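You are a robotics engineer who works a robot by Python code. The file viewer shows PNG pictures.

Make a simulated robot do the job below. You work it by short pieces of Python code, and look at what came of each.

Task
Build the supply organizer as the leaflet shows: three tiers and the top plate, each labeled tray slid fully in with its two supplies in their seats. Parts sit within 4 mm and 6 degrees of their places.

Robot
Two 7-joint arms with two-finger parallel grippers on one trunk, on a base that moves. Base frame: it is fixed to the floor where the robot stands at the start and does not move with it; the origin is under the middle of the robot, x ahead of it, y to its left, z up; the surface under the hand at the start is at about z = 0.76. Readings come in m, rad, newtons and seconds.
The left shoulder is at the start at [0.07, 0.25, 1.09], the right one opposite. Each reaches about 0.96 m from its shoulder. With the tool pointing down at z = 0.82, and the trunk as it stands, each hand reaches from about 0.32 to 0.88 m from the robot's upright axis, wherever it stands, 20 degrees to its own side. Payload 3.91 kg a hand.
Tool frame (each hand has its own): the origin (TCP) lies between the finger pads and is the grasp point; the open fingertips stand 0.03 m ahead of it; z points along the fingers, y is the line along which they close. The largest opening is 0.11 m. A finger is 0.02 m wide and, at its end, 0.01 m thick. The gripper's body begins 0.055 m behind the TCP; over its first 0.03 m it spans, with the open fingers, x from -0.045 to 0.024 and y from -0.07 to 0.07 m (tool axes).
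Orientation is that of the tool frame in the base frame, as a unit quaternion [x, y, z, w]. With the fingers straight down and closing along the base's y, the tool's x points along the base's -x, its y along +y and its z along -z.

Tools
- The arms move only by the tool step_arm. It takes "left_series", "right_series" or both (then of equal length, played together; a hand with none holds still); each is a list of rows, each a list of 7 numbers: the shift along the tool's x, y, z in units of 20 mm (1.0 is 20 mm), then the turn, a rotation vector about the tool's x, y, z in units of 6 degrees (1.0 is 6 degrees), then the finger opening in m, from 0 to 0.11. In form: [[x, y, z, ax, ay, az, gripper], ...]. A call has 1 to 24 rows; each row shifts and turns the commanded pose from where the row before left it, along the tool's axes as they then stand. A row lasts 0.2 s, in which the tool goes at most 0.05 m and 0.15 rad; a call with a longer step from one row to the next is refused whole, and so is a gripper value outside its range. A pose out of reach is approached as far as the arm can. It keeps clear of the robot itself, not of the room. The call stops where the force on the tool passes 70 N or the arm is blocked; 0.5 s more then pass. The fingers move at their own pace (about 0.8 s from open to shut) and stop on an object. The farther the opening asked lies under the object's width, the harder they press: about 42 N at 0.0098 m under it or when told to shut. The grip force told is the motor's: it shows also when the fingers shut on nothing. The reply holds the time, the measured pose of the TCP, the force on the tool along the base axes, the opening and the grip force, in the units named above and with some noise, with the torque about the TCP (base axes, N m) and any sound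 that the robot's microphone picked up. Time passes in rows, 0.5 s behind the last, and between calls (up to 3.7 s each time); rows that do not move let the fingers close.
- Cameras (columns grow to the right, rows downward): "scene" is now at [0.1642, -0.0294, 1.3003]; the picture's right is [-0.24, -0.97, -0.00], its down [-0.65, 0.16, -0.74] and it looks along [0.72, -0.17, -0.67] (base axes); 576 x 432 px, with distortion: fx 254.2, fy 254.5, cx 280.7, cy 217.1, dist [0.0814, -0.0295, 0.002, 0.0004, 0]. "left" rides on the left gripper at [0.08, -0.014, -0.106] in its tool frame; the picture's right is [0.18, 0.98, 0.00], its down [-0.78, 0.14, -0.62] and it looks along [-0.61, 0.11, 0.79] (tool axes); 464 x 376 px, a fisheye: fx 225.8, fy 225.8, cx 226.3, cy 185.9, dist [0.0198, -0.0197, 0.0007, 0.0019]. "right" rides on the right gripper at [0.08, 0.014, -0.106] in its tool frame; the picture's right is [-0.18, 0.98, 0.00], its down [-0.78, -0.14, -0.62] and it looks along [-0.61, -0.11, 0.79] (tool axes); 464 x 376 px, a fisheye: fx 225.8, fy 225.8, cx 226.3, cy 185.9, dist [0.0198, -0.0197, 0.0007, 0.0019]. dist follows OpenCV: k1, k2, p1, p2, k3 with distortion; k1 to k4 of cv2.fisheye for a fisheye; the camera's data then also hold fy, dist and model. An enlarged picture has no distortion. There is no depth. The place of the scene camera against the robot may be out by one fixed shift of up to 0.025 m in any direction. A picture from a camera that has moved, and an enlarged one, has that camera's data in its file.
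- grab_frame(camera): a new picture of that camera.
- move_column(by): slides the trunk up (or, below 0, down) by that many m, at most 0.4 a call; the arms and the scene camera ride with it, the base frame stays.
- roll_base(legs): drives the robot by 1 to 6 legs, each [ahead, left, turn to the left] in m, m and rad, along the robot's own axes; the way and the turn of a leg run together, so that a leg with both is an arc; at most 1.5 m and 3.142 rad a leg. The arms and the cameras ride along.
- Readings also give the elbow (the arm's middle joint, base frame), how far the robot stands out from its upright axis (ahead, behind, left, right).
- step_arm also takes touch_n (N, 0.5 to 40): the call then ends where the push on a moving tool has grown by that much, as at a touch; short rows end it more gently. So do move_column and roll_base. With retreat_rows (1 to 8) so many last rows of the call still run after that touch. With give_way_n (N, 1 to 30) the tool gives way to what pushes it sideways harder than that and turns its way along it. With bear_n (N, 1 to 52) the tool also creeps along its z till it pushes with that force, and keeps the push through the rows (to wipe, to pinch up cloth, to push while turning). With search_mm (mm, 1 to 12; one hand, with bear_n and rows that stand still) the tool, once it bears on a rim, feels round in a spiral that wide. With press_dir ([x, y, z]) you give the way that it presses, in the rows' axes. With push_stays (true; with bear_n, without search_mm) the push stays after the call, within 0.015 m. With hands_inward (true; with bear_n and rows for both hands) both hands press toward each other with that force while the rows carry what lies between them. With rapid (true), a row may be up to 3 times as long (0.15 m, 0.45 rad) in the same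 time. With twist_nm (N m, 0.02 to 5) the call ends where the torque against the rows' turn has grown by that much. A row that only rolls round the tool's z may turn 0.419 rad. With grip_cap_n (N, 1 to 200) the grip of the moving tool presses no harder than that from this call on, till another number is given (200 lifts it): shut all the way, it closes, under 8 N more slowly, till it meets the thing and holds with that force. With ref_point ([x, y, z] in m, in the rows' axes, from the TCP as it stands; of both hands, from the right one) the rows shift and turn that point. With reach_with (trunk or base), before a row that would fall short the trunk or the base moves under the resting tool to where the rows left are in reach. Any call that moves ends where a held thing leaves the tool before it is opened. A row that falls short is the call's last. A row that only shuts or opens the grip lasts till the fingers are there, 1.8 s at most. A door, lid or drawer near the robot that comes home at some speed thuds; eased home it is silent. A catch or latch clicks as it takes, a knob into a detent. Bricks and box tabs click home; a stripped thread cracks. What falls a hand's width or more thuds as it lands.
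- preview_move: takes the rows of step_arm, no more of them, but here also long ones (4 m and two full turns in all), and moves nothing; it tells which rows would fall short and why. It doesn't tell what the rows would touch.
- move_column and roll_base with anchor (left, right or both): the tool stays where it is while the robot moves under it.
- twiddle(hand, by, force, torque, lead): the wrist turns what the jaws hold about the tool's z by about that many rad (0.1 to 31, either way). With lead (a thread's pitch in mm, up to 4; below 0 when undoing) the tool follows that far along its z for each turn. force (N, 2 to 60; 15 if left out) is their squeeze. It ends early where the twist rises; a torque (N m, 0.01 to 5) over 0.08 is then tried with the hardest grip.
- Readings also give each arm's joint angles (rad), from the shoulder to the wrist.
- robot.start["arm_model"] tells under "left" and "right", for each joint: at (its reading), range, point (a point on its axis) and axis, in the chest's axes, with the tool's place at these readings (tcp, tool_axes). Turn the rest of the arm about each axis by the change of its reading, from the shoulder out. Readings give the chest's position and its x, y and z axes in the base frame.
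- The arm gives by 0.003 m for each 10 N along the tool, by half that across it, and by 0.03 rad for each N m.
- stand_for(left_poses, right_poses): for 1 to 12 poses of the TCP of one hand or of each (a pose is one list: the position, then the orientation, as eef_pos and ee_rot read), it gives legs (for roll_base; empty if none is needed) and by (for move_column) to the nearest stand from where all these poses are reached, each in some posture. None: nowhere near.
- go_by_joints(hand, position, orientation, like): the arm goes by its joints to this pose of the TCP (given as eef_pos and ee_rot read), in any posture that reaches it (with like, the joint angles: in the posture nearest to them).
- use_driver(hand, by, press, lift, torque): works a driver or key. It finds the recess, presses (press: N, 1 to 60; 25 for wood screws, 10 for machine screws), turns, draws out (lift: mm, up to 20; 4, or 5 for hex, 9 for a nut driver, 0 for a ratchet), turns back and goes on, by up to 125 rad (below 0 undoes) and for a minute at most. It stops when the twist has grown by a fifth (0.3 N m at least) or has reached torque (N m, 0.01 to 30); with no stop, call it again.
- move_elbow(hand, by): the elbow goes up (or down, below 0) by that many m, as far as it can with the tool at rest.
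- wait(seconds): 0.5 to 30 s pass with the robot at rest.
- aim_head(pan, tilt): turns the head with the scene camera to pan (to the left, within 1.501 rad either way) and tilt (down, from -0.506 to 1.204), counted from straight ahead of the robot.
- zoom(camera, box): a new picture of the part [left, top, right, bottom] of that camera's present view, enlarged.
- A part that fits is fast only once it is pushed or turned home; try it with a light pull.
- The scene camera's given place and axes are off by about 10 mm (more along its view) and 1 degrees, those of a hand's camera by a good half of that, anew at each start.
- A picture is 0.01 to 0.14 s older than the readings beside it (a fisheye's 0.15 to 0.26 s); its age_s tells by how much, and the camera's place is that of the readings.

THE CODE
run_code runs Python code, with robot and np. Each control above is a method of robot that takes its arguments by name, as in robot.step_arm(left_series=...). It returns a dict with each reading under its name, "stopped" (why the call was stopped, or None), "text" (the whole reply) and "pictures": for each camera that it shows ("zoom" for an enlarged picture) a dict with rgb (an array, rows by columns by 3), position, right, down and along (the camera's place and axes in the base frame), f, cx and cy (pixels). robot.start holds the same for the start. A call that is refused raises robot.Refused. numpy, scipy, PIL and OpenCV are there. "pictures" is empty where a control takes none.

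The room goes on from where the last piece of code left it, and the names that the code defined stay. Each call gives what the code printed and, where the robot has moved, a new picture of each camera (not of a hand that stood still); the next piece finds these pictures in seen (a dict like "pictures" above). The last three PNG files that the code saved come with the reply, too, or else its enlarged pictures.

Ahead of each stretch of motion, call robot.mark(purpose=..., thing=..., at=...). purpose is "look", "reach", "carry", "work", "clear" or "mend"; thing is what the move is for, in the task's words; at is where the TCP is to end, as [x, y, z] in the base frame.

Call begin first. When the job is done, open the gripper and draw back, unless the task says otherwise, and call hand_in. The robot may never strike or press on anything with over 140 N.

Request:
begin()

```text
The code runs in /workdir/runs/start0.
time: 0.0
left_eef_pos: [0.5558, -0.0992, 1.0999]
left_ee_rot: [0.0, 1.0, 0.001, -0.001]
left_ft_force: [-0.2, 0.4, -0.4]
left_torque: [0.01, -0.01, 0.01]
left_width: 0.11
left_grasp_force: 0.1
left_joint angles: [1.785, 0.033, -1.316, 1.344, -1.415, 1.869, -1.78]
left_elbow: [0.4586, 0.2424, 1.1795]
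right_eef_pos: [0.3947, -0.4239, 1.113]
right_ee_rot: [0.0, 1.0, 0.0, 0.0]
right_ft_force: [-0.6, -0.9, 0.2]
right_torque: [0.0, -0.06, 0.01]
right_width: 0.11
right_grasp_force: 0.1
right_joint angles: [0.063, 1.977, 0.323, 2.091, -1.026, 1.679, -2.538]
right_elbow: [0.0791, -0.6159, 1.2545]
trunk travel left (down, up): [-0.525, 0.415]
robot x, y, heading: [0.0018, 0.0, -0.006]
stands out: [0.603, 0.29, 0.315, 0.703]
chest position: [0.0042, -0.0028, 1.0901]
chest axes: [[1.0, 0.0, -0.0033], [0.0, 1.0, 0.0019], [0.0033, -0.0019, 1.0]]
head pan, tilt: [-0.239, 0.735]
at 0 s; pictures: scene, right, left
```

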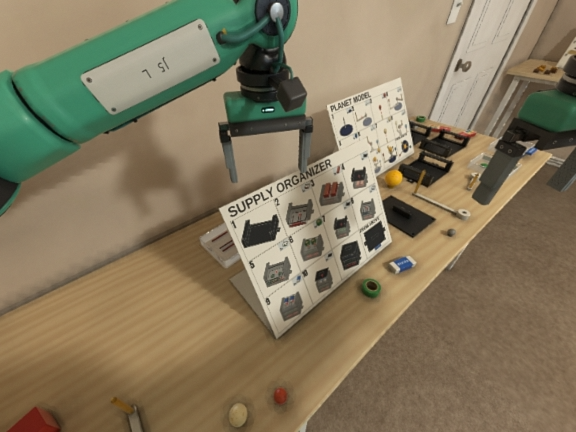

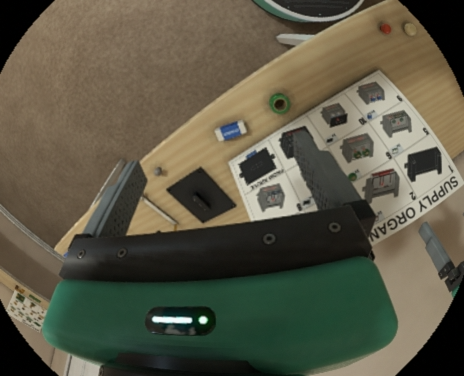

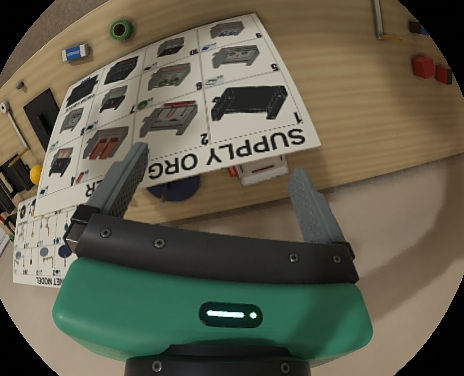

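```python
import json
print({k:(v if k not in('pictures','text') else None) for k,v in robot.start.items()})
for k,v in robot.start['pictures'].items():
    print(k,{a:b for a,b in v.items() if a!='rgb'})
r=robot.zoom(camera='scene',box=[210,140,410,340])
print(r['text'])
print(r['pictures']['zoom']['rgb'].shape)
r=robot.zoom(camera='scene',box=[370,90,570,260])
```

```text
{'stopped': None, 'text': None, 'time': 0.0, 'left_eef_pos': [0.5558, -0.0992, 1.0999], 'left_ee_rot': [0.0, 1.0, 0.001, -0.001], 'left_ft_force': [-0.2, 0.4, -0.4], 'left_torque': [0.01, -0.01, 0.01], 'left_width': 0.11, 'left_grasp_force': 0.1, 'left_joint angles': [1.785, 0.033, -1.316, 1.344, -1.415, 1.869, -1.78], 'left_elbow': [0.4586, 0.2424, 1.1795], 'right_eef_pos': [0.3947, -0.4239, 1.113], 'right_ee_rot': [0.0, 1.0, 0.0, 0.0], 'right_ft_force': [-0.6, -0.9, 0.2], 'right_torque': [0.0, -0.06, 0.01], 'right_width': 0.11, 'right_grasp_force': 0.1, 'right_joint angles': [0.063, 1.977, 0.323, 2.091, -1.026, 1.679, -2.538], 'right_elbow': [0.0791, -0.6159, 1.2545], 'trunk travel left (down, up)': [-0.525, 0.415], 'robot x, y, heading': [0.0018, 0.0, -0.006], 'stands out': [0.603, 0.29, 0.315, 0.703], 'chest position': [0.0042, -0.0028, 1.0901], 'chest axes': [[1.0, 0.0, -0.0033], [0.0, 1.0, 0.0019], [0.0033, -0.0019, 1.0]], 'head pan, tilt': [-0.239, 0.735], 'pictures': None, 'arm_model': {'left': {'at': [1.7846, 0.03281, -1.31563, 1.3439, -1.41581, 1.86855, -1.77971], 'range': [[-1.15192, 2.96706], [-0.40143, 2.56563], [-2.56563, 2.56563], [0.03491, 2.51327], [-2.86234, 2.86234], [-2.00713, 2.00713], [-3.00197, 3.00197]], 'point': [[0.0665, 0.1765, 0.0002], [0.0665, 0.2521, 0.0001], [0.1836, 0.2561, 0.0259], [0.4564, 0.246, 0.0913], [0.4988, 0.1404, 0.1295], [0.5483, -0.0947, 0.2042], [0.5486,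 -0.0948, 0.1492]], 'axis': [[0.0, -1.0, 0.0019], [-0.2154, 0.0019, 0.9765], [-0.976, -0.0331, -0.2152], [0.2165, -0.2541, -0.9426], [-0.1967, 0.9344, -0.2971], [0.9782, 0.2075, 0.0049], [-0.0056, 0.0028, 1.0]], 'slides': [False, False, False, False, False, False, False], 'tcp': [0.5494, -0.0952, 0.0142], 'tool_axes': [[-1.0, -0.0001, -0.0056], [-0.0001, 1.0, -0.0028], [0.0056, -0.0028, -1.0]]}, 'right': {'at': [0.06336, 1.97676, 0.32254, 2.09056, -1.02643, 1.67831, -2.53753], 'range': [[-1.15192, 2.96706], [-0.40143, 2.56563], [-2.56563, 2.56563], [0.03491, 2.51327], [-2.86234, 2.86234], [-2.00713, 2.00713], [-3.00197, 3.00197]], 'point': [[0.0665, -0.1723, 0.0009], [0.0665, -0.2479, 0.001], [0.0633, -0.358, 0.0485], [0.0745, -0.6125, 0.1664], [0.18, -0.5603, 0.1899], [0.3857, -0.4181, 0.2176], [0.386, -0.4183, 0.1626]], 'axis': [[0.0, -1.0, 0.0019], [-0.9978, -0.0001, -0.0665], [-0.0263, -0.9179, 0.3959], [-0.3743, 0.3762, 0.8476], [0.8176, 0.5652, 0.1101], [-0.5682, 0.8229, -0.0052], [0.0053, -0.0026, -1.0]], 'slides': [False, False, False, False, False, False, False], 'tcp': [0.3867, -0.4186, 0.0276], 'tool_axes': [[-1.0, -0.0003, -0.0053], [-0.0003, 1.0, -0.0026], [0.0053, -0.0026, -1.0]]}}}
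scene {'position': array([ 0.1642, -0.0294,  1.3003]), 'right': array([-0.2373, -0.9714, -0.0011]), 'down': array([-0.6541,  0.1606, -0.7392]), 'along': array([ 0.7182, -0.1747, -0.6735]), 'f': 254.2, 'cx': 280.7, 'cy': 217.1, 'fy': 254.5, 'dist': array([ 0.0814, -0.0295,  0.002 ,  0.0004,  0.    ]), 'model': 'radial', 'age_s': 0.104}
right {'position': array([ 0.3136, -0.4089,  1.2183]), 'right': array([0.177 , 0.9843, 0.0013]), 'down': array([ 0.7775, -0.1406,  0.613 ]), 'along': array([ 0.6036, -0.1075, -0.7901]), 'f': 225.8, 'cx': 226.3, 'cy': 185.9, 'fy': 225.8, 'dist': array([ 0.0198, -0.0197,  0.0007,  0.0019]), 'model': 'fisheye', 'age_s': 0.204}
left {'position': array([ 0.4758, -0.1127,  1.2059]), 'right': array([-0.1796,  0.9838,  0.0029]), 'down': array([0.7763, 0.1399, 0.6146]), 'along': array([ 0.6043,  0.1126, -0.7888]), 'f': 225.8, 'cx': 226.3, 'cy': 185.9, 'fy': 225.8, 'dist': array([ 0.0198, -0.0197,  0.0007,  0.0019]), 'model': 'fisheye', 'age_s': 0.192}
2.21 times; it has an f, cx and cy of its own
(435, 576, 3)
at 0 s; pictures: 002_zoom.png, 003_zoom.png
```

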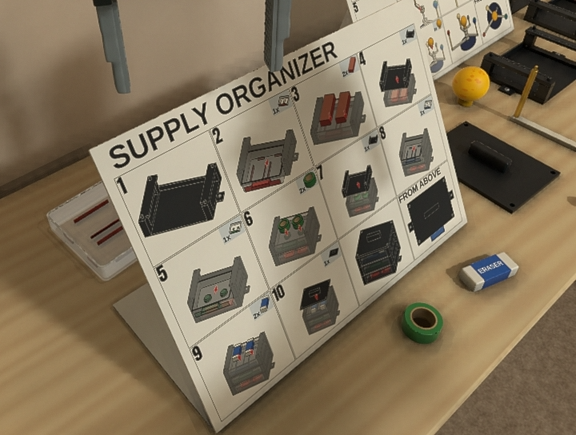

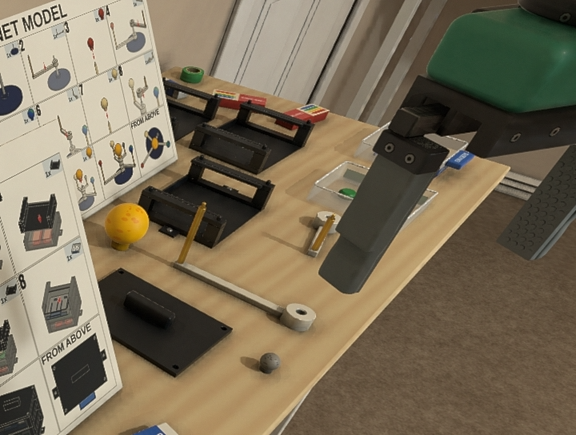

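```python
from PIL import Image
import cv2
def Z(cam,box,name=None):
    r=robot.zoom(camera=cam,box=[float(b) for b in box])
    p=r['pictures']['zoom']
    if name: Image.fromarray(p['rgb']).save(name)
    return p
def tile(ps,name,cols=2,scale=1.0):
    ims=[p['rgb'] if isinstance(p,dict) else p for p in ps]
    h=max(i.shape[0] for i in ims); w=max(i.shape[1] for i in ims)
    rows=(len(ims)+cols-1)//cols
    out=np.zeros((h*rows,w*cols,3),np.uint8)
    for n,i in enumerate(ims):
        out[(n//cols)*h:(n//cols)*h+i.shape[0],(n%cols)*w:(n%cols)*w+i.shape[1]]=i
    if scale!=1: out=cv2.resize(out,None,fx=scale,fy=scale,interpolation=cv2.INTER_CUBIC)
    Image.fromarray(out).save(name)
ps=[Z('scene',[225,190,325,265]),Z('scene',[300,150,400,225]),Z('scene',[250,235,350,330]),Z('scene',[315,190,415,275])]
tile(ps,'a.png')
```

```text
at 0 s; pictures: a.png
```

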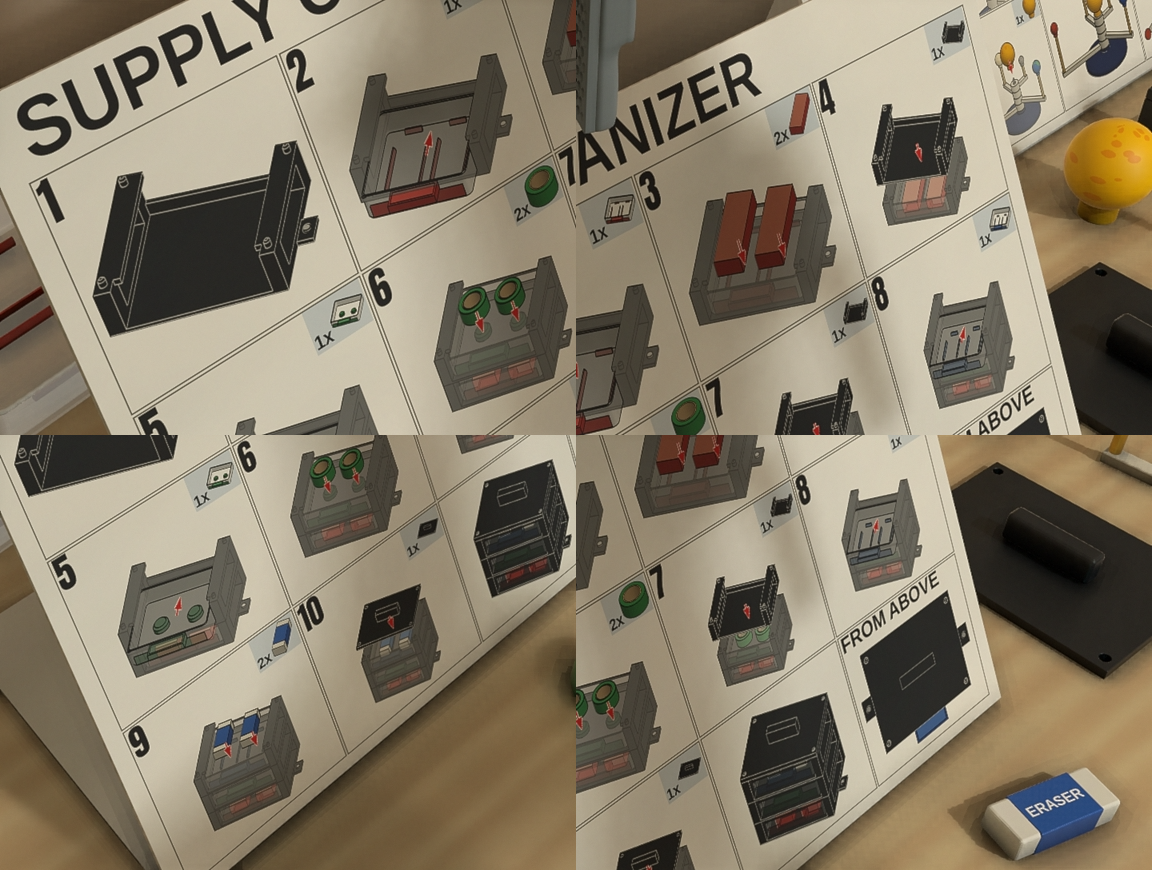

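```python
def rot180(p): return np.ascontiguousarray(p['rgb'][::-1,::-1])
ps=[rot180(Z('left',[200,65,300,140])),rot180(Z('left',[125,75,215,150])),rot180(Z('left',[75,110,150,175])),rot180(Z('left',[195,20,275,80]))]
tile(ps,'a.png')
ps=[rot180(Z('left',[130,50,210,110])),rot180(Z('left',[200,10,265,55])),rot180(Z('left',[135,20,205,65])),rot180(Z('left',[50,45,150,125]))]
tile(ps,'b.png')
ps=[rot180(Z('left',[215,135,305,205])),rot180(Z('left',[130,150,230,215])),rot180(Z('left',[370,0,464,100])),rot180(Z('right',[140,120,280,240]))]
tile(ps,'c.png')
```

```text
at 0 s; pictures: a.png, b.png, c.png
```

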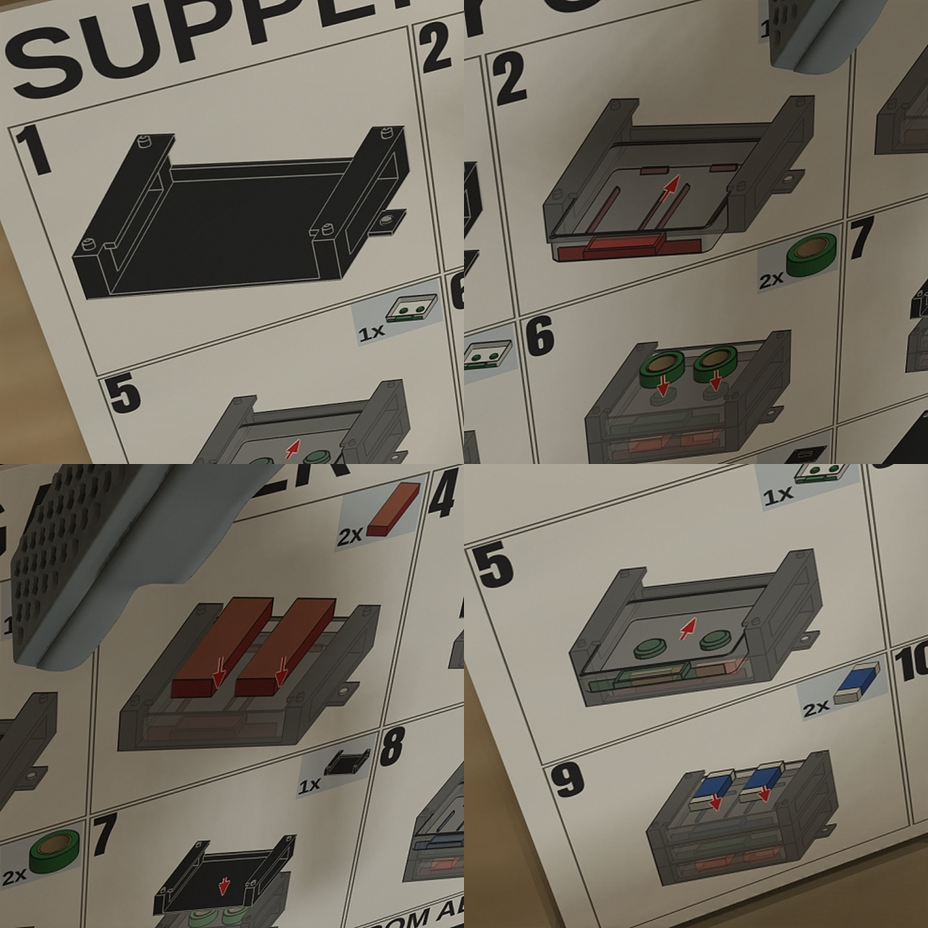

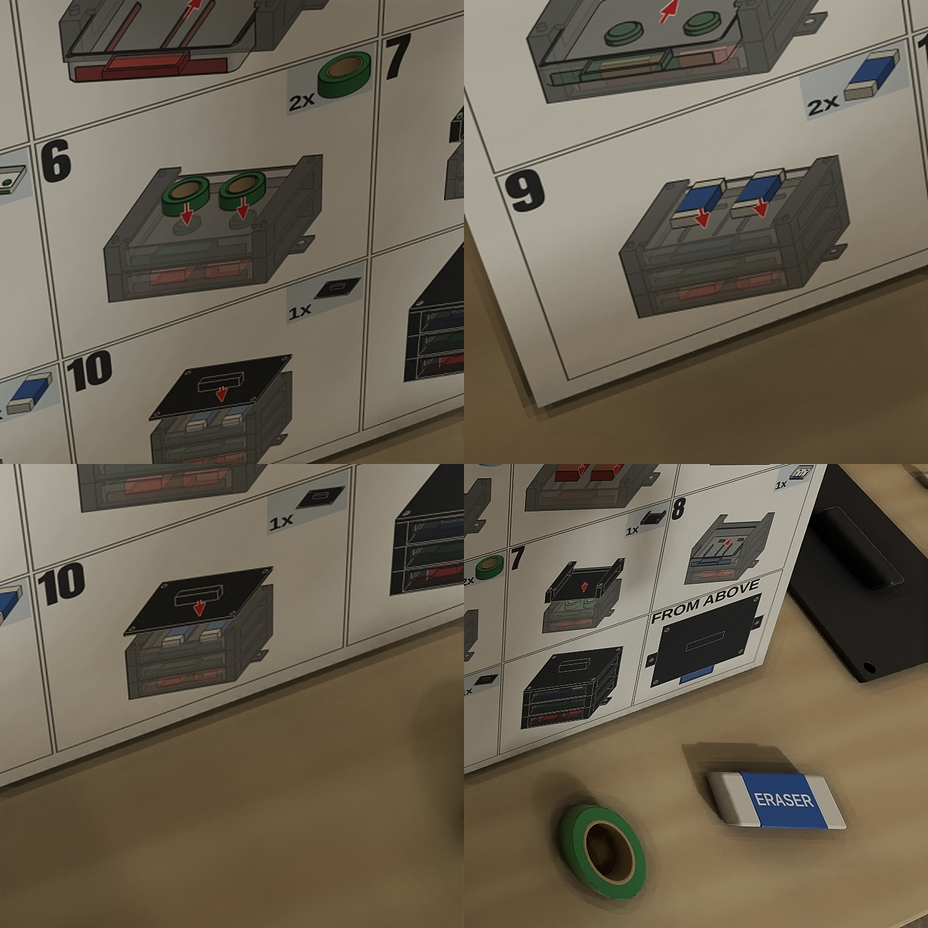

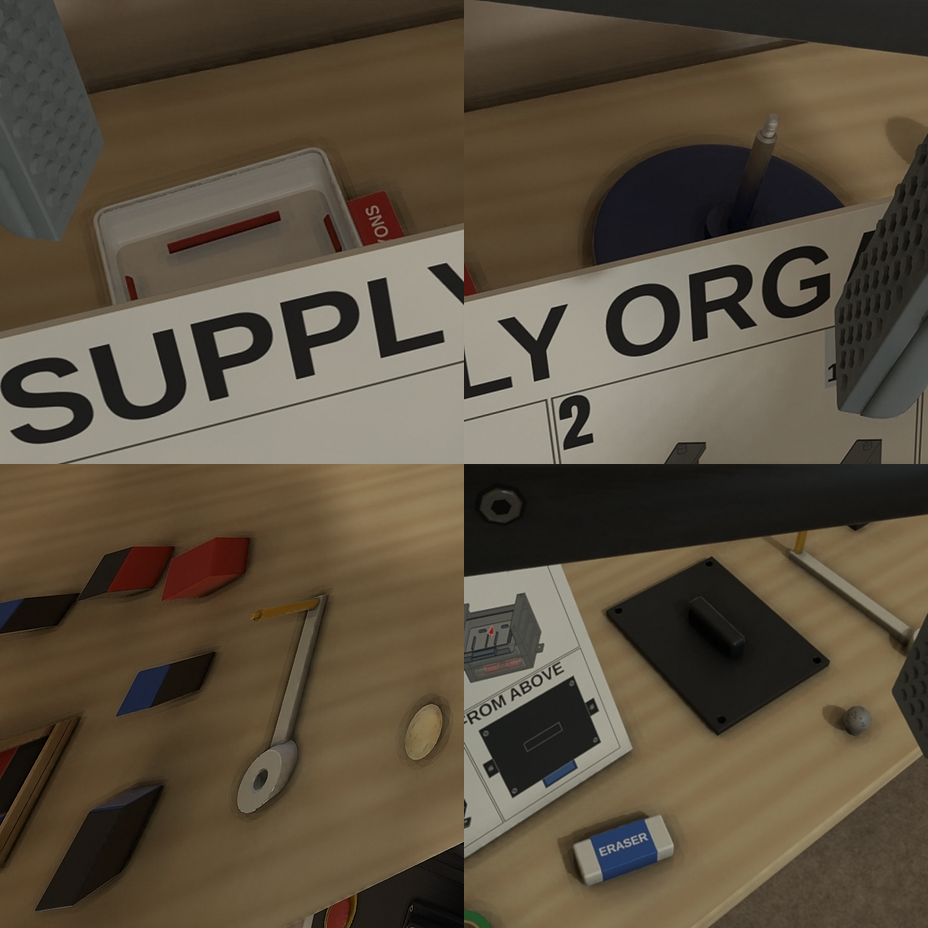

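```python
from scipy.spatial.transform import Rotation as Rot
np.set_printoptions(precision=4,suppress=True,linewidth=160)
def Rm(p): return np.stack([p['right'],p['down'],p['along']],1)
def Kof(p): return np.array([[p['f'],0,p['cx']],[0,p.get('fy',p['f']),p['cy']],[0,0,1.]])
def rays(p,uv):
    uv=np.asarray(uv,float).reshape(-1,1,2); K=Kof(p); m=p.get('model')
    if m=='fisheye': n=cv2.fisheye.undistortPoints(uv,K,np.asarray(p['dist'],float)).reshape(-1,2)
    elif m=='radial': n=cv2.undistortPointsIter(uv,K,np.asarray(p['dist'],float),None,None,(3,50,1e-9)).reshape(-1,2)
    else: n=(uv.reshape(-1,2)-[K[0,2],K[1,2]])/[K[0,0],K[1,1]]
    d=np.c_[n,np.ones(len(n))]@Rm(p).T
    return d/np.linalg.norm(d,axis=1,keepdims=True)
def onz(p,uv,z):
    d=rays(p,uv); o=np.asarray(p['position']); t=(np.asarray(z)-o[2])/d[:,2]
    return o+d*t[:,None]
def proj(p,P):
    P=np.asarray(P,float).reshape(-1,3); c=(P-p['position'])@np.linalg.inv(Rm(p)).T; K=Kof(p); m=p.get('model')
    if m=='fisheye': return cv2.fisheye.projectPoints(c.reshape(-1,1,3),np.zeros(3),np.zeros(3),K,np.asarray(p['dist'],float))[0].reshape(-1,2)
    if m=='radial': return cv2.projectPoints(c,np.zeros(3),np.zeros(3),K,np.asarray(p['dist'],float))[0].reshape(-1,2)
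    return c[:,:2]/c[:,2:]*[K[0,0],K[1,1]]+[K[0,2],K[1,2]]
def tri(obs):
    A=np.zeros((3,3)); b=np.zeros(3); L=[]
    for p,uv in obs:
        d=rays(p,[uv])[0]; M=np.eye(3)-np.outer(d,d); A+=M; b+=M@p['position']; L.append((M,p['position']))
    X=np.linalg.solve(A,b)
    return X,[float(np.linalg.norm(M@(X-o))) for M,o in L]
S0=robot.start['pictures']
s=S0['scene']
for n,uv in dict(edge1=(297,432),edge2=(400,309),corner=(552,155),back1=(0,315),back2=(200,245),tape=(370,288),eraser=(402,265),plate=(405,215),tier1=(425,172),tier2=(445,148),tier3=(415,135),tape2=(421,120),leafFL=(277,337),leafFR=(392,240),leafBL=(230,279),tray=(220,248),tray2=(492,168)).items():
    print(n,onz(s,[uv],0.76)[0])
print(tri([(s,(370,285)),(S0['right'],(280,103)),(S0['left'],(121,30))]))
print(tri([(s,(220,208)),(S0['left'],(320,146))]))
print(tri([(s,(277,337)),(S0['left'],(255,13)),(S0['right'],(379,69))]))
p=Z('scene',[395,100,485,170]);p2=Z('scene',[460,125,560,200])
tile([p,p2],'a.png')
```

```text
edge1 [ 0.2388 -0.0738  0.76  ]
edge2 [ 0.3839 -0.355   0.76  ]
corner [ 0.8432 -1.317   0.76  ]
back1 [0.5837 0.4877 0.76  ]
back2 [0.682  0.0771 0.76  ]
tape [ 0.446 -0.317  0.76 ]
eraser [ 0.4889 -0.4293  0.76  ]
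plate [ 0.6576 -0.5495  0.76  ]
tier1 [ 0.8576 -0.7631  0.76  ]
tier2 [ 1.0018 -0.9615  0.76  ]
tier3 [ 1.1474 -0.9191  0.76  ]
tape2 [ 1.2931 -1.0521  0.76  ]
leafFL [ 0.3873 -0.0754  0.76  ]
leafFR [ 0.5722 -0.4529  0.76  ]
leafBL [0.5497 0.0062 0.76  ]
tray [0.6572 0.024  0.76  ]
tray2 [ 0.8197 -1.0163  0.76  ]
(array([ 0.4716, -0.3243,  0.7434]), [0.010816421462003036, 0.0061643037501688015, 0.008274067319912417])
(array([0.5597, 0.0024, 0.989 ]), [0.010090201146621448, 0.010090201146621361])
(array([ 0.4065, -0.0691,  0.7358]), [0.012125673483340238, 0.011501368706757078, 0.007675290778583963])
at 0 s; pictures: a.png
```

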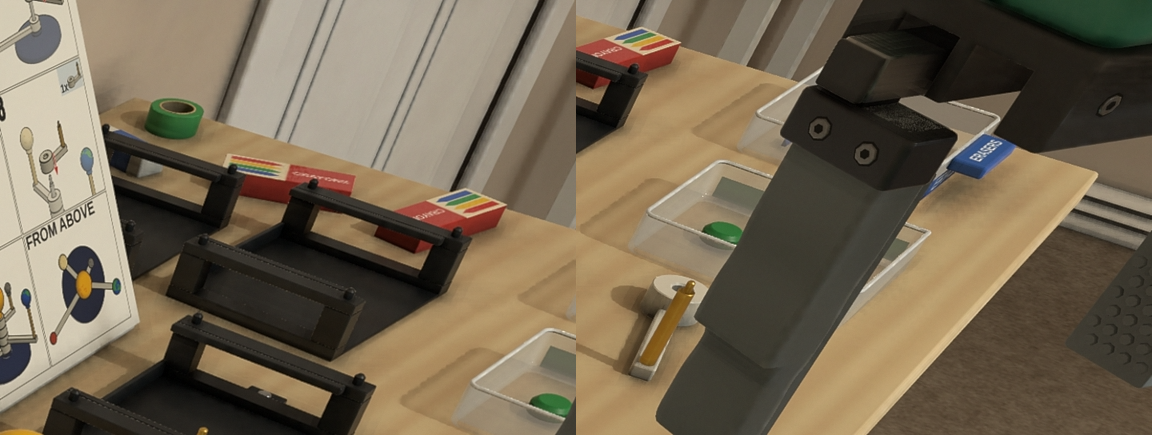

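```python
robot.mark(purpose='look',thing='supply organizer parts and the way along the table',at=[0.3947,-0.4239,1.113])
r=robot.aim_head(pan=-1.15,tilt=0.75)
print(r['text'])
```

```text
time: 1.6
left_eef_pos: [0.5558, -0.0993, 1.1]
left_ee_rot: [0.0, 1.0, 0.001, -0.001]
left_ft_force: [-0.9, -0.2, 0.8]
left_torque: [-0.01, 0.04, 0.0]
left_width: 0.11
left_grasp_force: 0.2
left_joint angles: [1.785, 0.031, -1.316, 1.342, -1.415, 1.869, -1.78]
left_elbow: [0.4579, 0.2432, 1.1766]
right_eef_pos: [0.3946, -0.424, 1.1127]
right_ee_rot: [0.0, 1.0, 0.0, 0.0]
right_ft_force: [0.1, -0.8, 0.1]
right_torque: [-0.03, 0.02, 0.0]
right_width: 0.11
right_grasp_force: 0.1
right_joint angles: [0.063, 1.976, 0.323, 2.091, -1.026, 1.679, -2.538]
right_elbow: [0.0781, -0.6131, 1.2555]
trunk travel left (down, up): [-0.525, 0.415]
robot x, y, heading: [0.0018, 0.0, -0.006]
stands out: [0.603, 0.29, 0.315, 0.703]
chest position: [0.0042, -0.0028, 1.0901]
chest axes: [[1.0, 0.0, -0.0032], [0.0, 1.0, 0.002], [0.0032, -0.002, 1.0]]
head pan, tilt: [-1.148, 0.749]
at 2 s; pictures: scene
```

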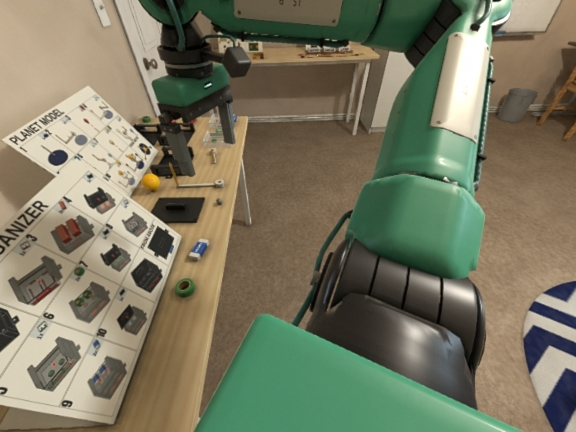

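```python
s1=seen['scene']
E=onz(s1,[(196,431),(222,280),(236,190),(247,116)],0.735); print(E)
E0=onz(S0['scene'],[(297,432),(400,309),(552,155)],0.735); print(E0)
print(onz(S0['scene'],[(0,315),(200,245)],0.735))
print(onz(s1,[(250,224)],0))
ps=[Z('scene',[130,105,250,195]),Z('scene',[140,170,240,245]),Z('scene',[150,230,240,305]),Z('scene',[190,100,262,154])]
tile(ps,'a.png')
```

```text
[[ 0.2613 -0.1212  0.735 ]
 [ 0.3862 -0.3795  0.735 ]
 [ 0.5536 -0.7191  0.735 ]
 [ 0.8502 -1.3226  0.735 ]]
[[ 0.2423 -0.0759  0.735 ]
 [ 0.3941 -0.37    0.735 ]
 [ 0.8746 -1.3766  0.735 ]]
[[0.6031 0.5117 0.735 ]
 [0.706  0.082  0.735 ]]
[[ 0.839  -1.2125  0.    ]]
at 2 s; pictures: a.png
```

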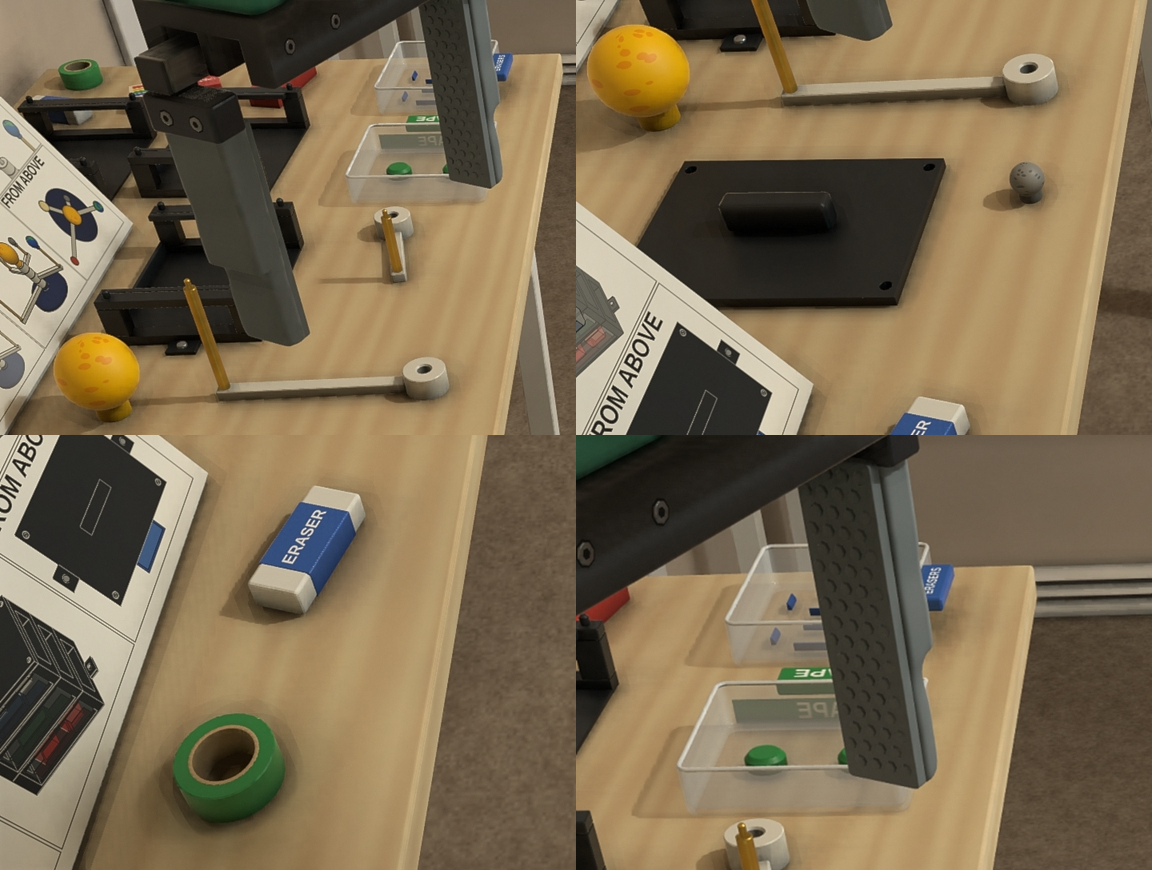

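```python
import time, os, pickle
print(os.getcwd())
t=time.time()
r=robot.zoom(camera='left',box=[100,20,220,140])
print(time.time()-t); print({k:v for k,v in r.items() if k!='pictures'})
p=r['pictures']['zoom']; print({a:b for a,b in p.items() if a!='rgb'},p['rgb'].shape)
t=time.time()
r=robot.grab_frame(camera='left')
print(time.time()-t); print({k:v for k,v in r.items() if k!='pictures'})
p=r['pictures']['left']; print({a:b for a,b in p.items() if a!='rgb'})
print(cv2.__version__, hasattr(cv2,'SIFT_create'), os.cpu_count())
print([m for m in dir(robot) if not m.startswith('_')])
Image.fromarray(p['rgb']).save('a.png')
```

```text
/workdir/runs/start0
1.1229832172393799
{'stopped': None, 'text': '2.45 times; it has an f, cx and cy of its own', '2.45 times; it has an f, cx and cy of its own': ''}
{'position': array([ 0.4758, -0.1129,  1.2061]), 'right': array([-0.1796,  0.9838,  0.0041]), 'down': array([0.7769, 0.1392, 0.614 ]), 'along': array([ 0.6035,  0.1134, -0.7892]), 'f': 553.2, 'cx': 459.5, 'cy': 577.6, 'age_s': 0.172} (464, 464, 3)
0.7816851139068604
{'stopped': None, 'text': 'taken', 'taken': ''}
{'position': array([ 0.4758, -0.1129,  1.2061]), 'right': array([-0.1796,  0.9838,  0.0041]), 'down': array([0.7769, 0.1392, 0.614 ]), 'along': array([ 0.6035,  0.1134, -0.7892]), 'f': 225.8, 'cx': 226.3, 'cy': 185.9, 'fy': 225.8, 'dist': array([ 0.0198, -0.0197,  0.0007,  0.0019]), 'model': 'fisheye', 'age_s': 0.172}
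4.12.0 True 2
['Refused', 'start']
at 2 s; pictures: a.png
```

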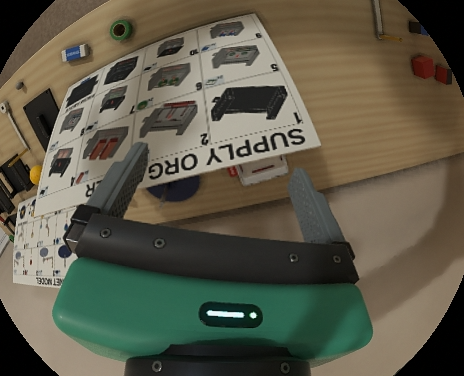

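```python
lib=r'''
import numpy as np, cv2, pickle
from PIL import Image
from scipy.spatial.transform import Rotation as Rot
from scipy.optimize import least_squares
'''
from scipy.optimize import least_squares
ST=[]   # stations: dict(cam, base picture, tiles)
def station(cam,boxes=None,tag=''):
    b=robot.grab_frame(camera=cam)['pictures'][cam]
    if boxes is None:
        if cam=='scene': boxes=[[x,y,x+200,y+150] for y in (0,141,282) for x in (0,188,376)]
        else: boxes=[[x,y,x+130,y+130] for y in (0,120) for x in (15,115,215,315)]
    st=dict(cam=cam,base=b,tiles=[Z(cam,bx) for bx in boxes],tag=tag,id=len(ST))
    ST.append(st); return st
CAL={c:np.zeros(6) for c in('scene','left','right')}   # rotvec (cam frame), shift (cam frame)
SHIFT=np.zeros(3)
def cor(p,cam,cal=None,shift=None):
    cal=CAL[cam] if cal is None else cal
    U,_,Vt=np.linalg.svd(Rm(p)); R=U@Vt
    R2=R@Rot.from_rotvec(cal[:3]).as_matrix()
    q=dict(p); q['position']=np.asarray(p['position'])+R@cal[3:6]
    if cam=='scene': q['position']=q['position']+(SHIFT if shift is None else shift)
    q['right'],q['down'],q['along']=R2.T
    return q
def sample(st,P,shape,raw=False):
    """colour at 3D points P from the sharpest picture of a station"""
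    out=np.zeros((*shape,3),np.uint8); best=np.zeros(shape)
    for p in [st['base']]+st['tiles']:
        q=p if raw else cor(p,st['cam'])
        c=(P-q['position'])@Rm(q)
        if p.get('model')=='fisheye':
            r=np.hypot(c[:,0],c[:,1]); th=np.arctan2(r,c[:,2]); k=p['dist']
            td=th*(1+k[0]*th**2+k[1]*th**4+k[2]*th**6+k[3]*th**8); n=c[:,:2]*(td/np.maximum(r,1e-9))[:,None]; ok=th<1.3
        else:
            ok=c[:,2]>1e-3; n=c[:,:2]/np.maximum(c[:,2:],1e-3)
            if p.get('model')=='radial':
                k=p['dist']; r2=(n**2).sum(1); ok&=r2<2.2; x,y=n.T; g=1+k[0]*r2+k[1]*r2**2
                n=np.c_[x*g+2*k[2]*x*y+k[3]*(r2+2*x*x),y*g+k[2]*(r2+2*y*y)+2*k[3]*x*y]
        uv=(n*[p['f'],p.get('fy',p['f'])]+[p['cx'],p['cy']]).astype(np.float32).reshape(*shape,2)
        h,w=p['rgb'].shape[:2]
        ok=ok.reshape(shape)&(uv[...,0]>=0)&(uv[...,0]<=w-1)&(uv[...,1]>=0)&(uv[...,1]<=h-1)
        sc=p['f']*(0.01 if p.get('model') else 1)
        m=ok&(sc>best)
        if m.any():
            im=cv2.remap(p['rgb'],uv[...,0],uv[...,1],cv2.INTER_CUBIC,borderMode=cv2.BORDER_REPLICATE)
            out[m]=im[m]; best[m]=sc
    return out
def planeview(st,o,ex,ey,w,h,res,raw=False):
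    g=np.mgrid[0:h,0:w]; P=np.asarray(o)+res*(g[1].reshape(-1,1)*np.asarray(ex)+g[0].reshape(-1,1)*np.asarray(ey))
    return sample(st,P,(h,w),raw)
sL0=station('left'); sR0=station('right',[[x,y,x+120,y+120] for y in (0,110) for x in (30,130,230,330)])
sS1=station('scene',[[0,190,130,290],[80,160,210,260],[0,280,130,380],[80,250,210,350],[0,335,130,432],[90,335,220,432],[0,80,130,180],[60,110,190,210],[130,100,260,200],[130,170,260,270]])
sS0=dict(cam='scene',base=S0['scene'],tiles=[],tag='start',id=len(ST)); ST.append(sS0)
th=np.radians(26.2); N=np.array([np.cos(th),np.sin(th),0]); Uu=np.array([-np.sin(th),np.cos(th),0]); Zz=np.array([0,0,1.])
TL=tri([(s,(220,208)),(S0['left'],(320,146))])[0]; BL=np.array([0.4065,-0.0691,0.7358])
BR=tri([(s,(392,240)),(S0['right'],(229,161)),(s1,(182,236))]); print(BR); BR=BR[0]
ex=BR-BL; ex/=np.linalg.norm(ex); ey=BL-TL; ey-=ex*(ex@ey); print(np.linalg.norm(ey),np.linalg.norm(BR-BL)); ey/=np.linalg.norm(ey)
LEAF=(TL-0.02*ex-0.02*ey,ex,ey)
tile([planeview(st,*LEAF,680,520,0.0007) for st in (sL0,sR0,sS1,sS0)],'a.png')
```

```text
(array([ 0.5818, -0.4554,  0.75  ]), [0.0053980090246963965, 0.013604802266668069, 0.011463587815596374])
0.3044208400680933 0.4245025546503242
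at 2 s; pictures: a.png
```

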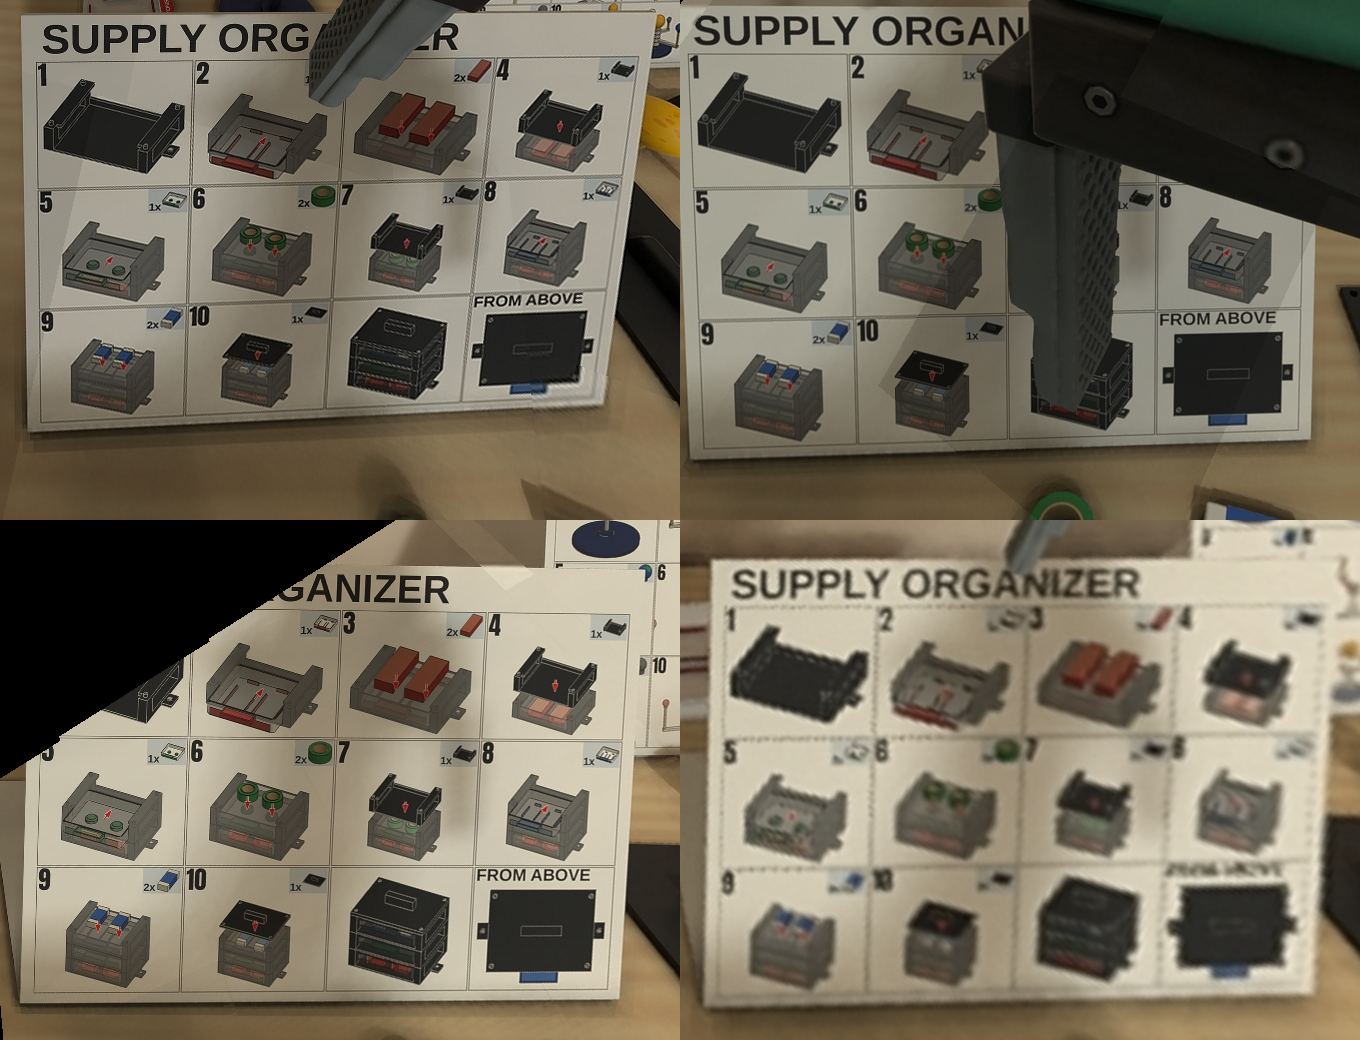

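```python
sift=cv2.SIFT_create(nfeatures=0,contrastThreshold=0.02)
def gray(im): 
    g=cv2.cvtColor(im,cv2.COLOR_RGB2GRAY); return cv2.createCLAHE(2.0,(6,6)).apply(g)
def tocam(st,P):
    """unit rays in the camera frame for 3D points (under present calibration)"""
    q=cor(st['base'],st['cam']); c=(P-q['position'])@Rm(q); return c/np.linalg.norm(c,axis=1,keepdims=True)
def match_plane(sts,o,ex,ey,w,h,res,ref=0,half=14,step=14,minc=0.85):
    ims=[planeview(dict(st,base=dict(st['base'],rgb=st['base']['rgb']*0)) if st['tiles'] else st,o,ex,ey,w,h,res) for st in sts]
    G=[gray(i) for i in ims]
    k0,d0=sift.detectAndCompute(G[ref],None)
    pts=cv2.goodFeaturesToTrack(cv2.GaussianBlur(G[ref],(0,0),1.0),400,0.03,step).reshape(-1,2).astype(int)
    pts=pts[(pts[:,0]>half+6)&(pts[:,0]<w-half-7)&(pts[:,1]>half+6)&(pts[:,1]<h-half-7)]
    tr=[{sts[ref]['id']:p.astype(float)} for p in pts]
    for j,st in enumerate(sts):
        if j==ref: continue
        k,d=sift.detectAndCompute(G[j],None)
        if d is None or len(k)<8: continue
        m=[a for a,b in cv2.BFMatcher().knnMatch(d0,d,k=2) if a.distance<0.8*b.distance]
        if len(m)<8: print('few',st['id']); continue
        H,inl=cv2.findHomography(np.float32([k0[a.queryIdx].pt for a in m]),np.float32([k[a.trainIdx].pt for a in m]),cv2.RANSAC,2.5)
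        if H is None or inl.sum()<8: print('few',st['id']); continue
        Wp=cv2.warpPerspective(ims[j],H,(w,h),flags=cv2.WARP_INVERSE_MAP|cv2.INTER_CUBIC); Wg=cv2.cvtColor(Wp,cv2.COLOR_RGB2GRAY); Rg=cv2.cvtColor(ims[ref],cv2.COLOR_RGB2GRAY)
        n=0
        for t,p in zip(tr,pts):
            T=Rg[p[1]-half:p[1]+half+1,p[0]-half:p[0]+half+1]; A=Wg[p[1]-half-5:p[1]+half+6,p[0]-half-5:p[0]+half+6]
            if A.min()==0 or T.min()==0: continue
            c=cv2.matchTemplate(A,T,cv2.TM_CCOEFF_NORMED); y,x=np.unravel_index(c.argmax(),c.shape)
            if c[y,x]<minc or not(0<x<10 and 0<y<10): continue
            dx=0.5*(c[y,x-1]-c[y,x+1])/(c[y,x-1]-2*c[y,x]+c[y,x+1]); dy=0.5*(c[y-1,x]-c[y+1,x])/(c[y-1,x]-2*c[y,x]+c[y+1,x])
            t[st['id']]=cv2.perspectiveTransform(np.float64([[[p[0]+x-5+dx,p[1]+y-5+dy]]]),H)[0,0]; n+=1
        print('station',st['id'],'sift',inl.sum(),'ncc',n)
    out=[]
    for t in tr:
        if len(t)<2: continue
        out.append({i:tocam(ST[i],(np.asarray(o)+res*(p[0]*ex+p[1]*ey))[None])[0] for i,p in t.items()})
    return out
TR=match_plane([sS1,sL0,sR0,sS0],*LEAF,1000,720,0.00047,ref=1)
print(len(TR))
ps=[Z('right',[235,140,290,195]),Z('right',[355,160,410,210]),Z('right',[400,135,450,185]),Z('scene',[125,250,170,295])]
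stx=dict(sR0,tiles=sR0['tiles']+ps[:3])
o=LEAF[0]
tile([planeview(stx,o+0.32*ex+0.21*ey,ex,ey,600,500,0.0002),planeview(stx,o+0.0*ex+0.035*ey,ex,ey,600,500,0.0002),planeview(stx,o+0.115*ex+0.035*ey,ex,ey,600,500,0.0002),planeview(dict(sS1,tiles=sS1['tiles']+ps[3:]),o+0.21*ex+0.23*ey,ex,ey,600,500,0.0002)],'a.png')
```

```text
station 2 sift 537 ncc 200
station 1 sift 485 ncc 188
station 3 sift 122 ncc 140
249
at 2 s; pictures: a.png
```

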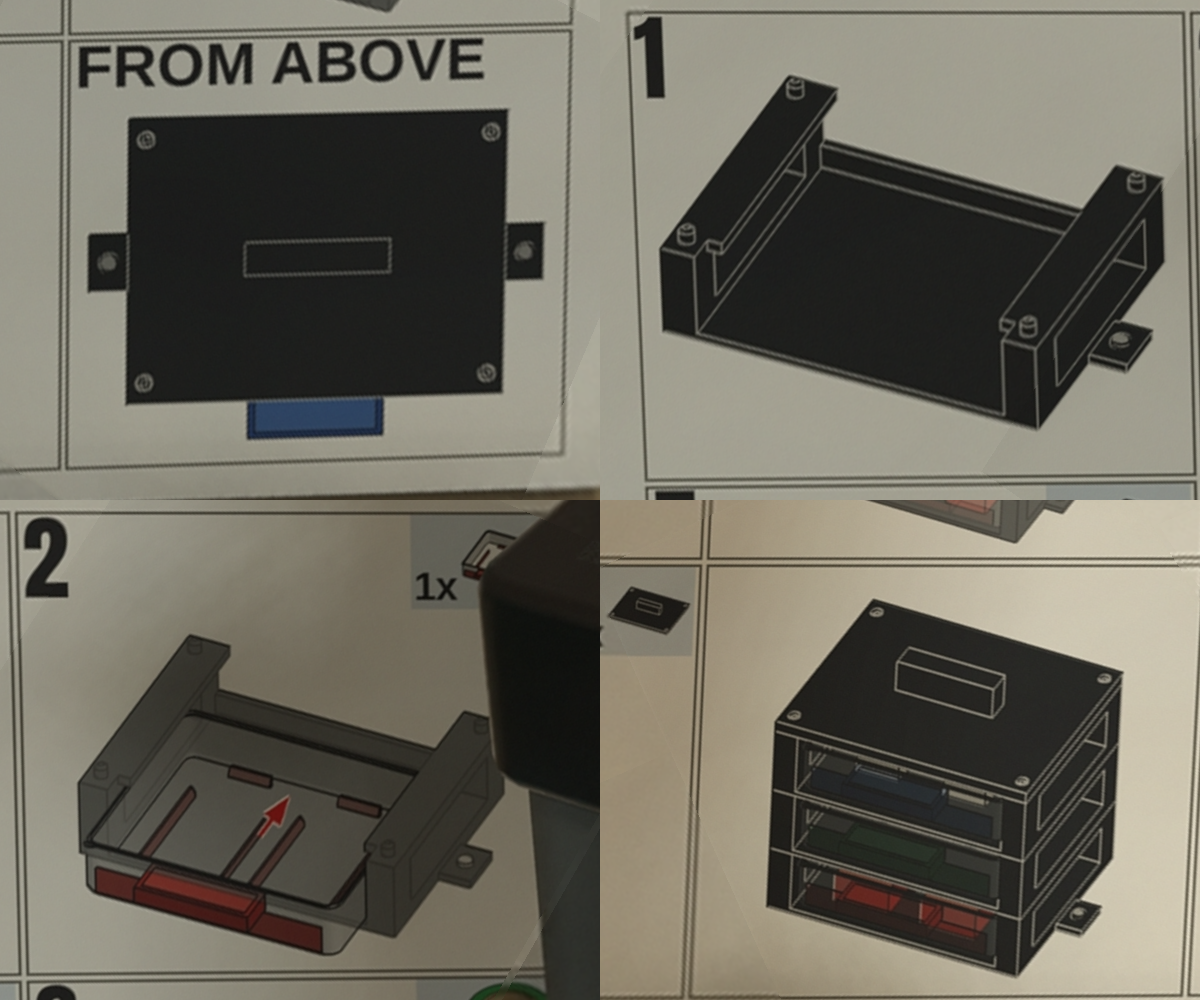

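```python
def orth(R):
    U,_,Vt=np.linalg.svd(R); return U@Vt
STD={}  # per-station pose corrections (world rotvec, world shift)
def cor(p,cam,sid=None):
    cal=CAL[cam]; R=orth(Rm(p)); R2=R@Rot.from_rotvec(cal[:3]).as_matrix()
    q=dict(p); q['position']=np.asarray(p['position'])+R@cal[3:6]
    if cam=='scene': q['position']=q['position']+SHIFT
    q['right'],q['down'],q['along']=R2.T
    return q
def BA(TR,extra=None,sig=0.0006,stsig=(0.0003,0.0002),verbose=True):
    global SHIFT
    ti=np.array([k for k,t in enumerate(TR) for i in t]); si=np.array([i for t in TR for i in t]); D=np.array([t[i] for t in TR for i in t])
    ids=sorted(set(si)); cams=['scene','left','right']
    w=np.array([1.0 if ST[i]['tiles'] else 0.4 for i in si])
    R0={i:orth(Rm(ST[i]['base'])) for i in ids}; P0={i:np.asarray(ST[i]['base']['position']) for i in ids}
    idx=np.array([ids.index(i) for i in si])
    def model(x):
        Rs=[];Ps=[]
        for n,i in enumerate(ids):
            c=cams.index(ST[i]['cam']); cal=x[6*c:6*c+6]; e=x[21+6*n:27+6*n]
            Rs.append(Rot.from_rotvec(e[:3]).as_matrix()@R0[i]@Rot.from_rotvec(cal[:3]).as_matrix()); Ps.append(P0[i]+R0[i]@cal[3:]+(x[18:21] if c==0 else 0)+e[3:])
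        Rs=np.array(Rs)[idx]; O=np.array(Ps)[idx]; d=np.einsum('nij,nj->ni',Rs,D)
        M=np.eye(3)-d[:,:,None]*d[:,None,:]; ww=w**2
        for it in range(2):
            A=np.zeros((len(TR),3,3)); b=np.zeros((len(TR),3)); np.add.at(A,ti,M*ww[:,None,None]); np.add.at(b,ti,np.einsum('nij,nj->ni',M,O)*ww[:,None])
            X=np.linalg.solve(A+1e-12*np.eye(3),b[...,None])[...,0]; v=X[ti]-O; dist=np.linalg.norm(v,axis=1); ww=(w/dist)**2
        return X,np.cross(v/dist[:,None],d)
    pri=np.r_[[0.011]*3,0.006,0.006,0.010,([0.007]*3+[0.0035,0.0035,0.006])*2,[0.008]*3,([stsig[0]]*3+[stsig[1]]*3)*len(ids)]
    def f(x):
        X,e=model(x); e=e*w[:,None]/sig; n=np.linalg.norm(e,axis=1,keepdims=True); e=e*np.sqrt(np.log1p(n**2+1e-12))/(n+1e-6)
        return np.r_[e.ravel()*0.5,x/pri,extra(x) if extra else []]
    x0=np.r_[CAL['scene'],CAL['left'],CAL['right'],SHIFT,np.zeros(6*len(ids))]
    r=least_squares(f,x0,x_scale=pri,method='lm' ,max_nfev=4000)
    x=r.x; X,e=model(x); cov=np.linalg.inv(r.jac.T@r.jac); sd=np.sqrt(np.diag(cov))
    for c,k in enumerate(cams):
        CAL[k]=x[6*c:6*c+6].copy()
        if verbose: print(k,'rot deg',np.degrees(CAL[k][:3]).round(2),'+-',np.degrees(sd[6*c:6*c+3]).round(2),'mm',(CAL[k][3:]*1e3).round(1),'+-',(sd[6*c+3:6*c+6]*1e3).round(1))
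    SHIFT=x[18:21].copy()
    if verbose:
        print('shift',(SHIFT*1e3).round(1),(sd[18:21]*1e3).round(1))
        for n,i in enumerate(ids): print(' st',i,ST[i]['cam'],ST[i]['tag'],'n',(si==i).sum(),'med mrad',np.median(np.linalg.norm(e[si==i],axis=1)*1e3).round(2),'dpose',(x[21+6*n:27+6*n]*1e3).round(1))
    return X
X=BA(TR)
c=X.mean(0); u_,s_,vt=np.linalg.svd(X-c); print(c,vt,np.median(abs((X-c)@vt[2])))
```

```text
scene rot deg [ 0.31 -1.16  0.48] +- [0.14 0.19 0.17] mm [10.5 -4.7 -2.2] +- [1.2 4.2 4. ]
left rot deg [ 0.59  0.41 -0.46] +- [0.13 0.2  0.21] mm [ 0.3 -1.8 -2.9] +- [2.7 2.7 4.3]
right rot deg [ 0.03 -0.25  0.65] +- [0.2  0.22 0.22] mm [-0.9 -0.2  3.8] +- [3.1 2.6 4. ]
shift [7.9 5.3 7.5] [4.7 4.1 5.7]
 st 0 left  n 249 med mrad 0.04 dpose [-0.  0.  0. -0. -0. -0.]
 st 1 right  n 188 med mrad 0.06 dpose [ 0. -0. -0.  0. -0. -0.]
 st 2 scene  n 200 med mrad 0.08 dpose [ 0. -0.  0. -0.  0.  0.]
 st 3 scene start n 140 med mrad 0.49 dpose [-0.  0. -0.  0. -0. -0.]
[ 0.5713 -0.2101  0.8865] [[ 0.3833 -0.9175 -0.1064]
 [ 0.4999  0.1092  0.8592]
 [-0.7767 -0.3825  0.5005]] 3.972407164375806e-05
at 2 s; pictures: none, as the robot has not moved
```

```python
X=BA(TR,sig=0.00012)
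from PIL import ImageDraw
def W(n,u,z): return n*N+u*Uu+z*Zz
def T(P):
    P=np.asarray(P); return np.stack([P@N,P@Uu,P[...,2]],-1)
def ortho(st,n0,n1,u0,u1,z,res,grid=0.05,gain=1.0):
    """top view: up=+n, left=+u"""
    w=int(round((u1-u0)/res)); h=int(round((n1-n0)/res))
    im=planeview(st,W(n1,u1,z),-Uu,-N,w,h,res)
    if gain!=1: im=(255*(im/255.)**(1/gain)).astype(np.uint8)
    I=Image.fromarray(im); d=ImageDraw.Draw(I)
    if grid:
        for n in np.arange(np.ceil(n0/grid-1e-6)*grid,n1,grid):
            y=(n1-n)/res; d.text((2,y-5),'%.3f'%n,fill=(0,255,255))
            for u in np.arange(np.ceil(u0/grid-1e-6)*grid,u1,grid):
                x=(u1-u)/res; d.line([x-3,y,x+3,y],fill=(0,255,255)); d.line([x,y-3,x,y+3],fill=(0,255,255))
        for u in np.arange(np.ceil(u0/grid-1e-6)*grid,u1,grid): d.text(((u1-u)/res-16,h-12),'%.3f'%u,fill=(0,255,255))
    return np.array(I)
c=X.mean(0); u_,s_,vt=np.linalg.svd(X-c); nl=vt[2]*np.sign(vt[2][2]); ex=np.cross(nl,Zz)*-1; ex/=np.linalg.norm(ex); ex*=np.sign(ex@(-Uu)); ey=np.cross(ex,nl); ey*=-np.sign(ey[2])
print(nl,ex,ey,np.degrees(np.arctan2(-nl[1],-nl[0])))
LEAF=(c-0.2*ex-0.15*ey,ex,ey)
tile([planeview(st,*LEAF,720,520,0.0007) for st in (sL0,sR0,sS1,sS0)],'a.png',scale=0.7)
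sL0['tiles']+=[Z('left',[220,140,300,200]),Z('left',[130,150,230,215])]
tile([ortho(st,0.1,0.85,-1.0,0.0,0.74,0.0014,0.1) for st in (sL0,sR0,sS1,sS0)],'b.png')
```

```text
scene rot deg [ 0.2  -1.18  0.51] +- [0.06 0.18 0.17] mm [11.2 -5.3 -1.4] +- [0.7 4.2 3.9]
left rot deg [ 0.61  0.53 -0.42] +- [0.05 0.16 0.2 ] mm [ 0.2 -1.6 -3.2] +- [2.7 2.7 4.2]
right rot deg [ 0.04 -0.14  0.73] +- [0.07 0.16 0.2 ] mm [-0.8 -0.6  4. ] +- [3.1 2.5 3.9]
shift [8.5 6.2 7.8] [4.5 4.  5.7]
 st 0 left  n 249 med mrad 0.04 dpose [ 0.  0.  0. -0. -0. -0.]
 st 1 right  n 188 med mrad 0.05 dpose [ 0. -0. -0.  0. -0. -0.]
 st 2 scene  n 200 med mrad 0.06 dpose [-0.  -0.   0.1 -0.   0.  -0. ]
 st 3 scene start n 140 med mrad 0.43 dpose [-0.   0.  -0.1  0.  -0.   0. ]
[-0.7759 -0.3843  0.5003] [ 0.4439 -0.8961 -0.    ] [-0.4483 -0.2221 -0.8658] 26.352202561519505
at 2 s; pictures: a.png, b.png
```

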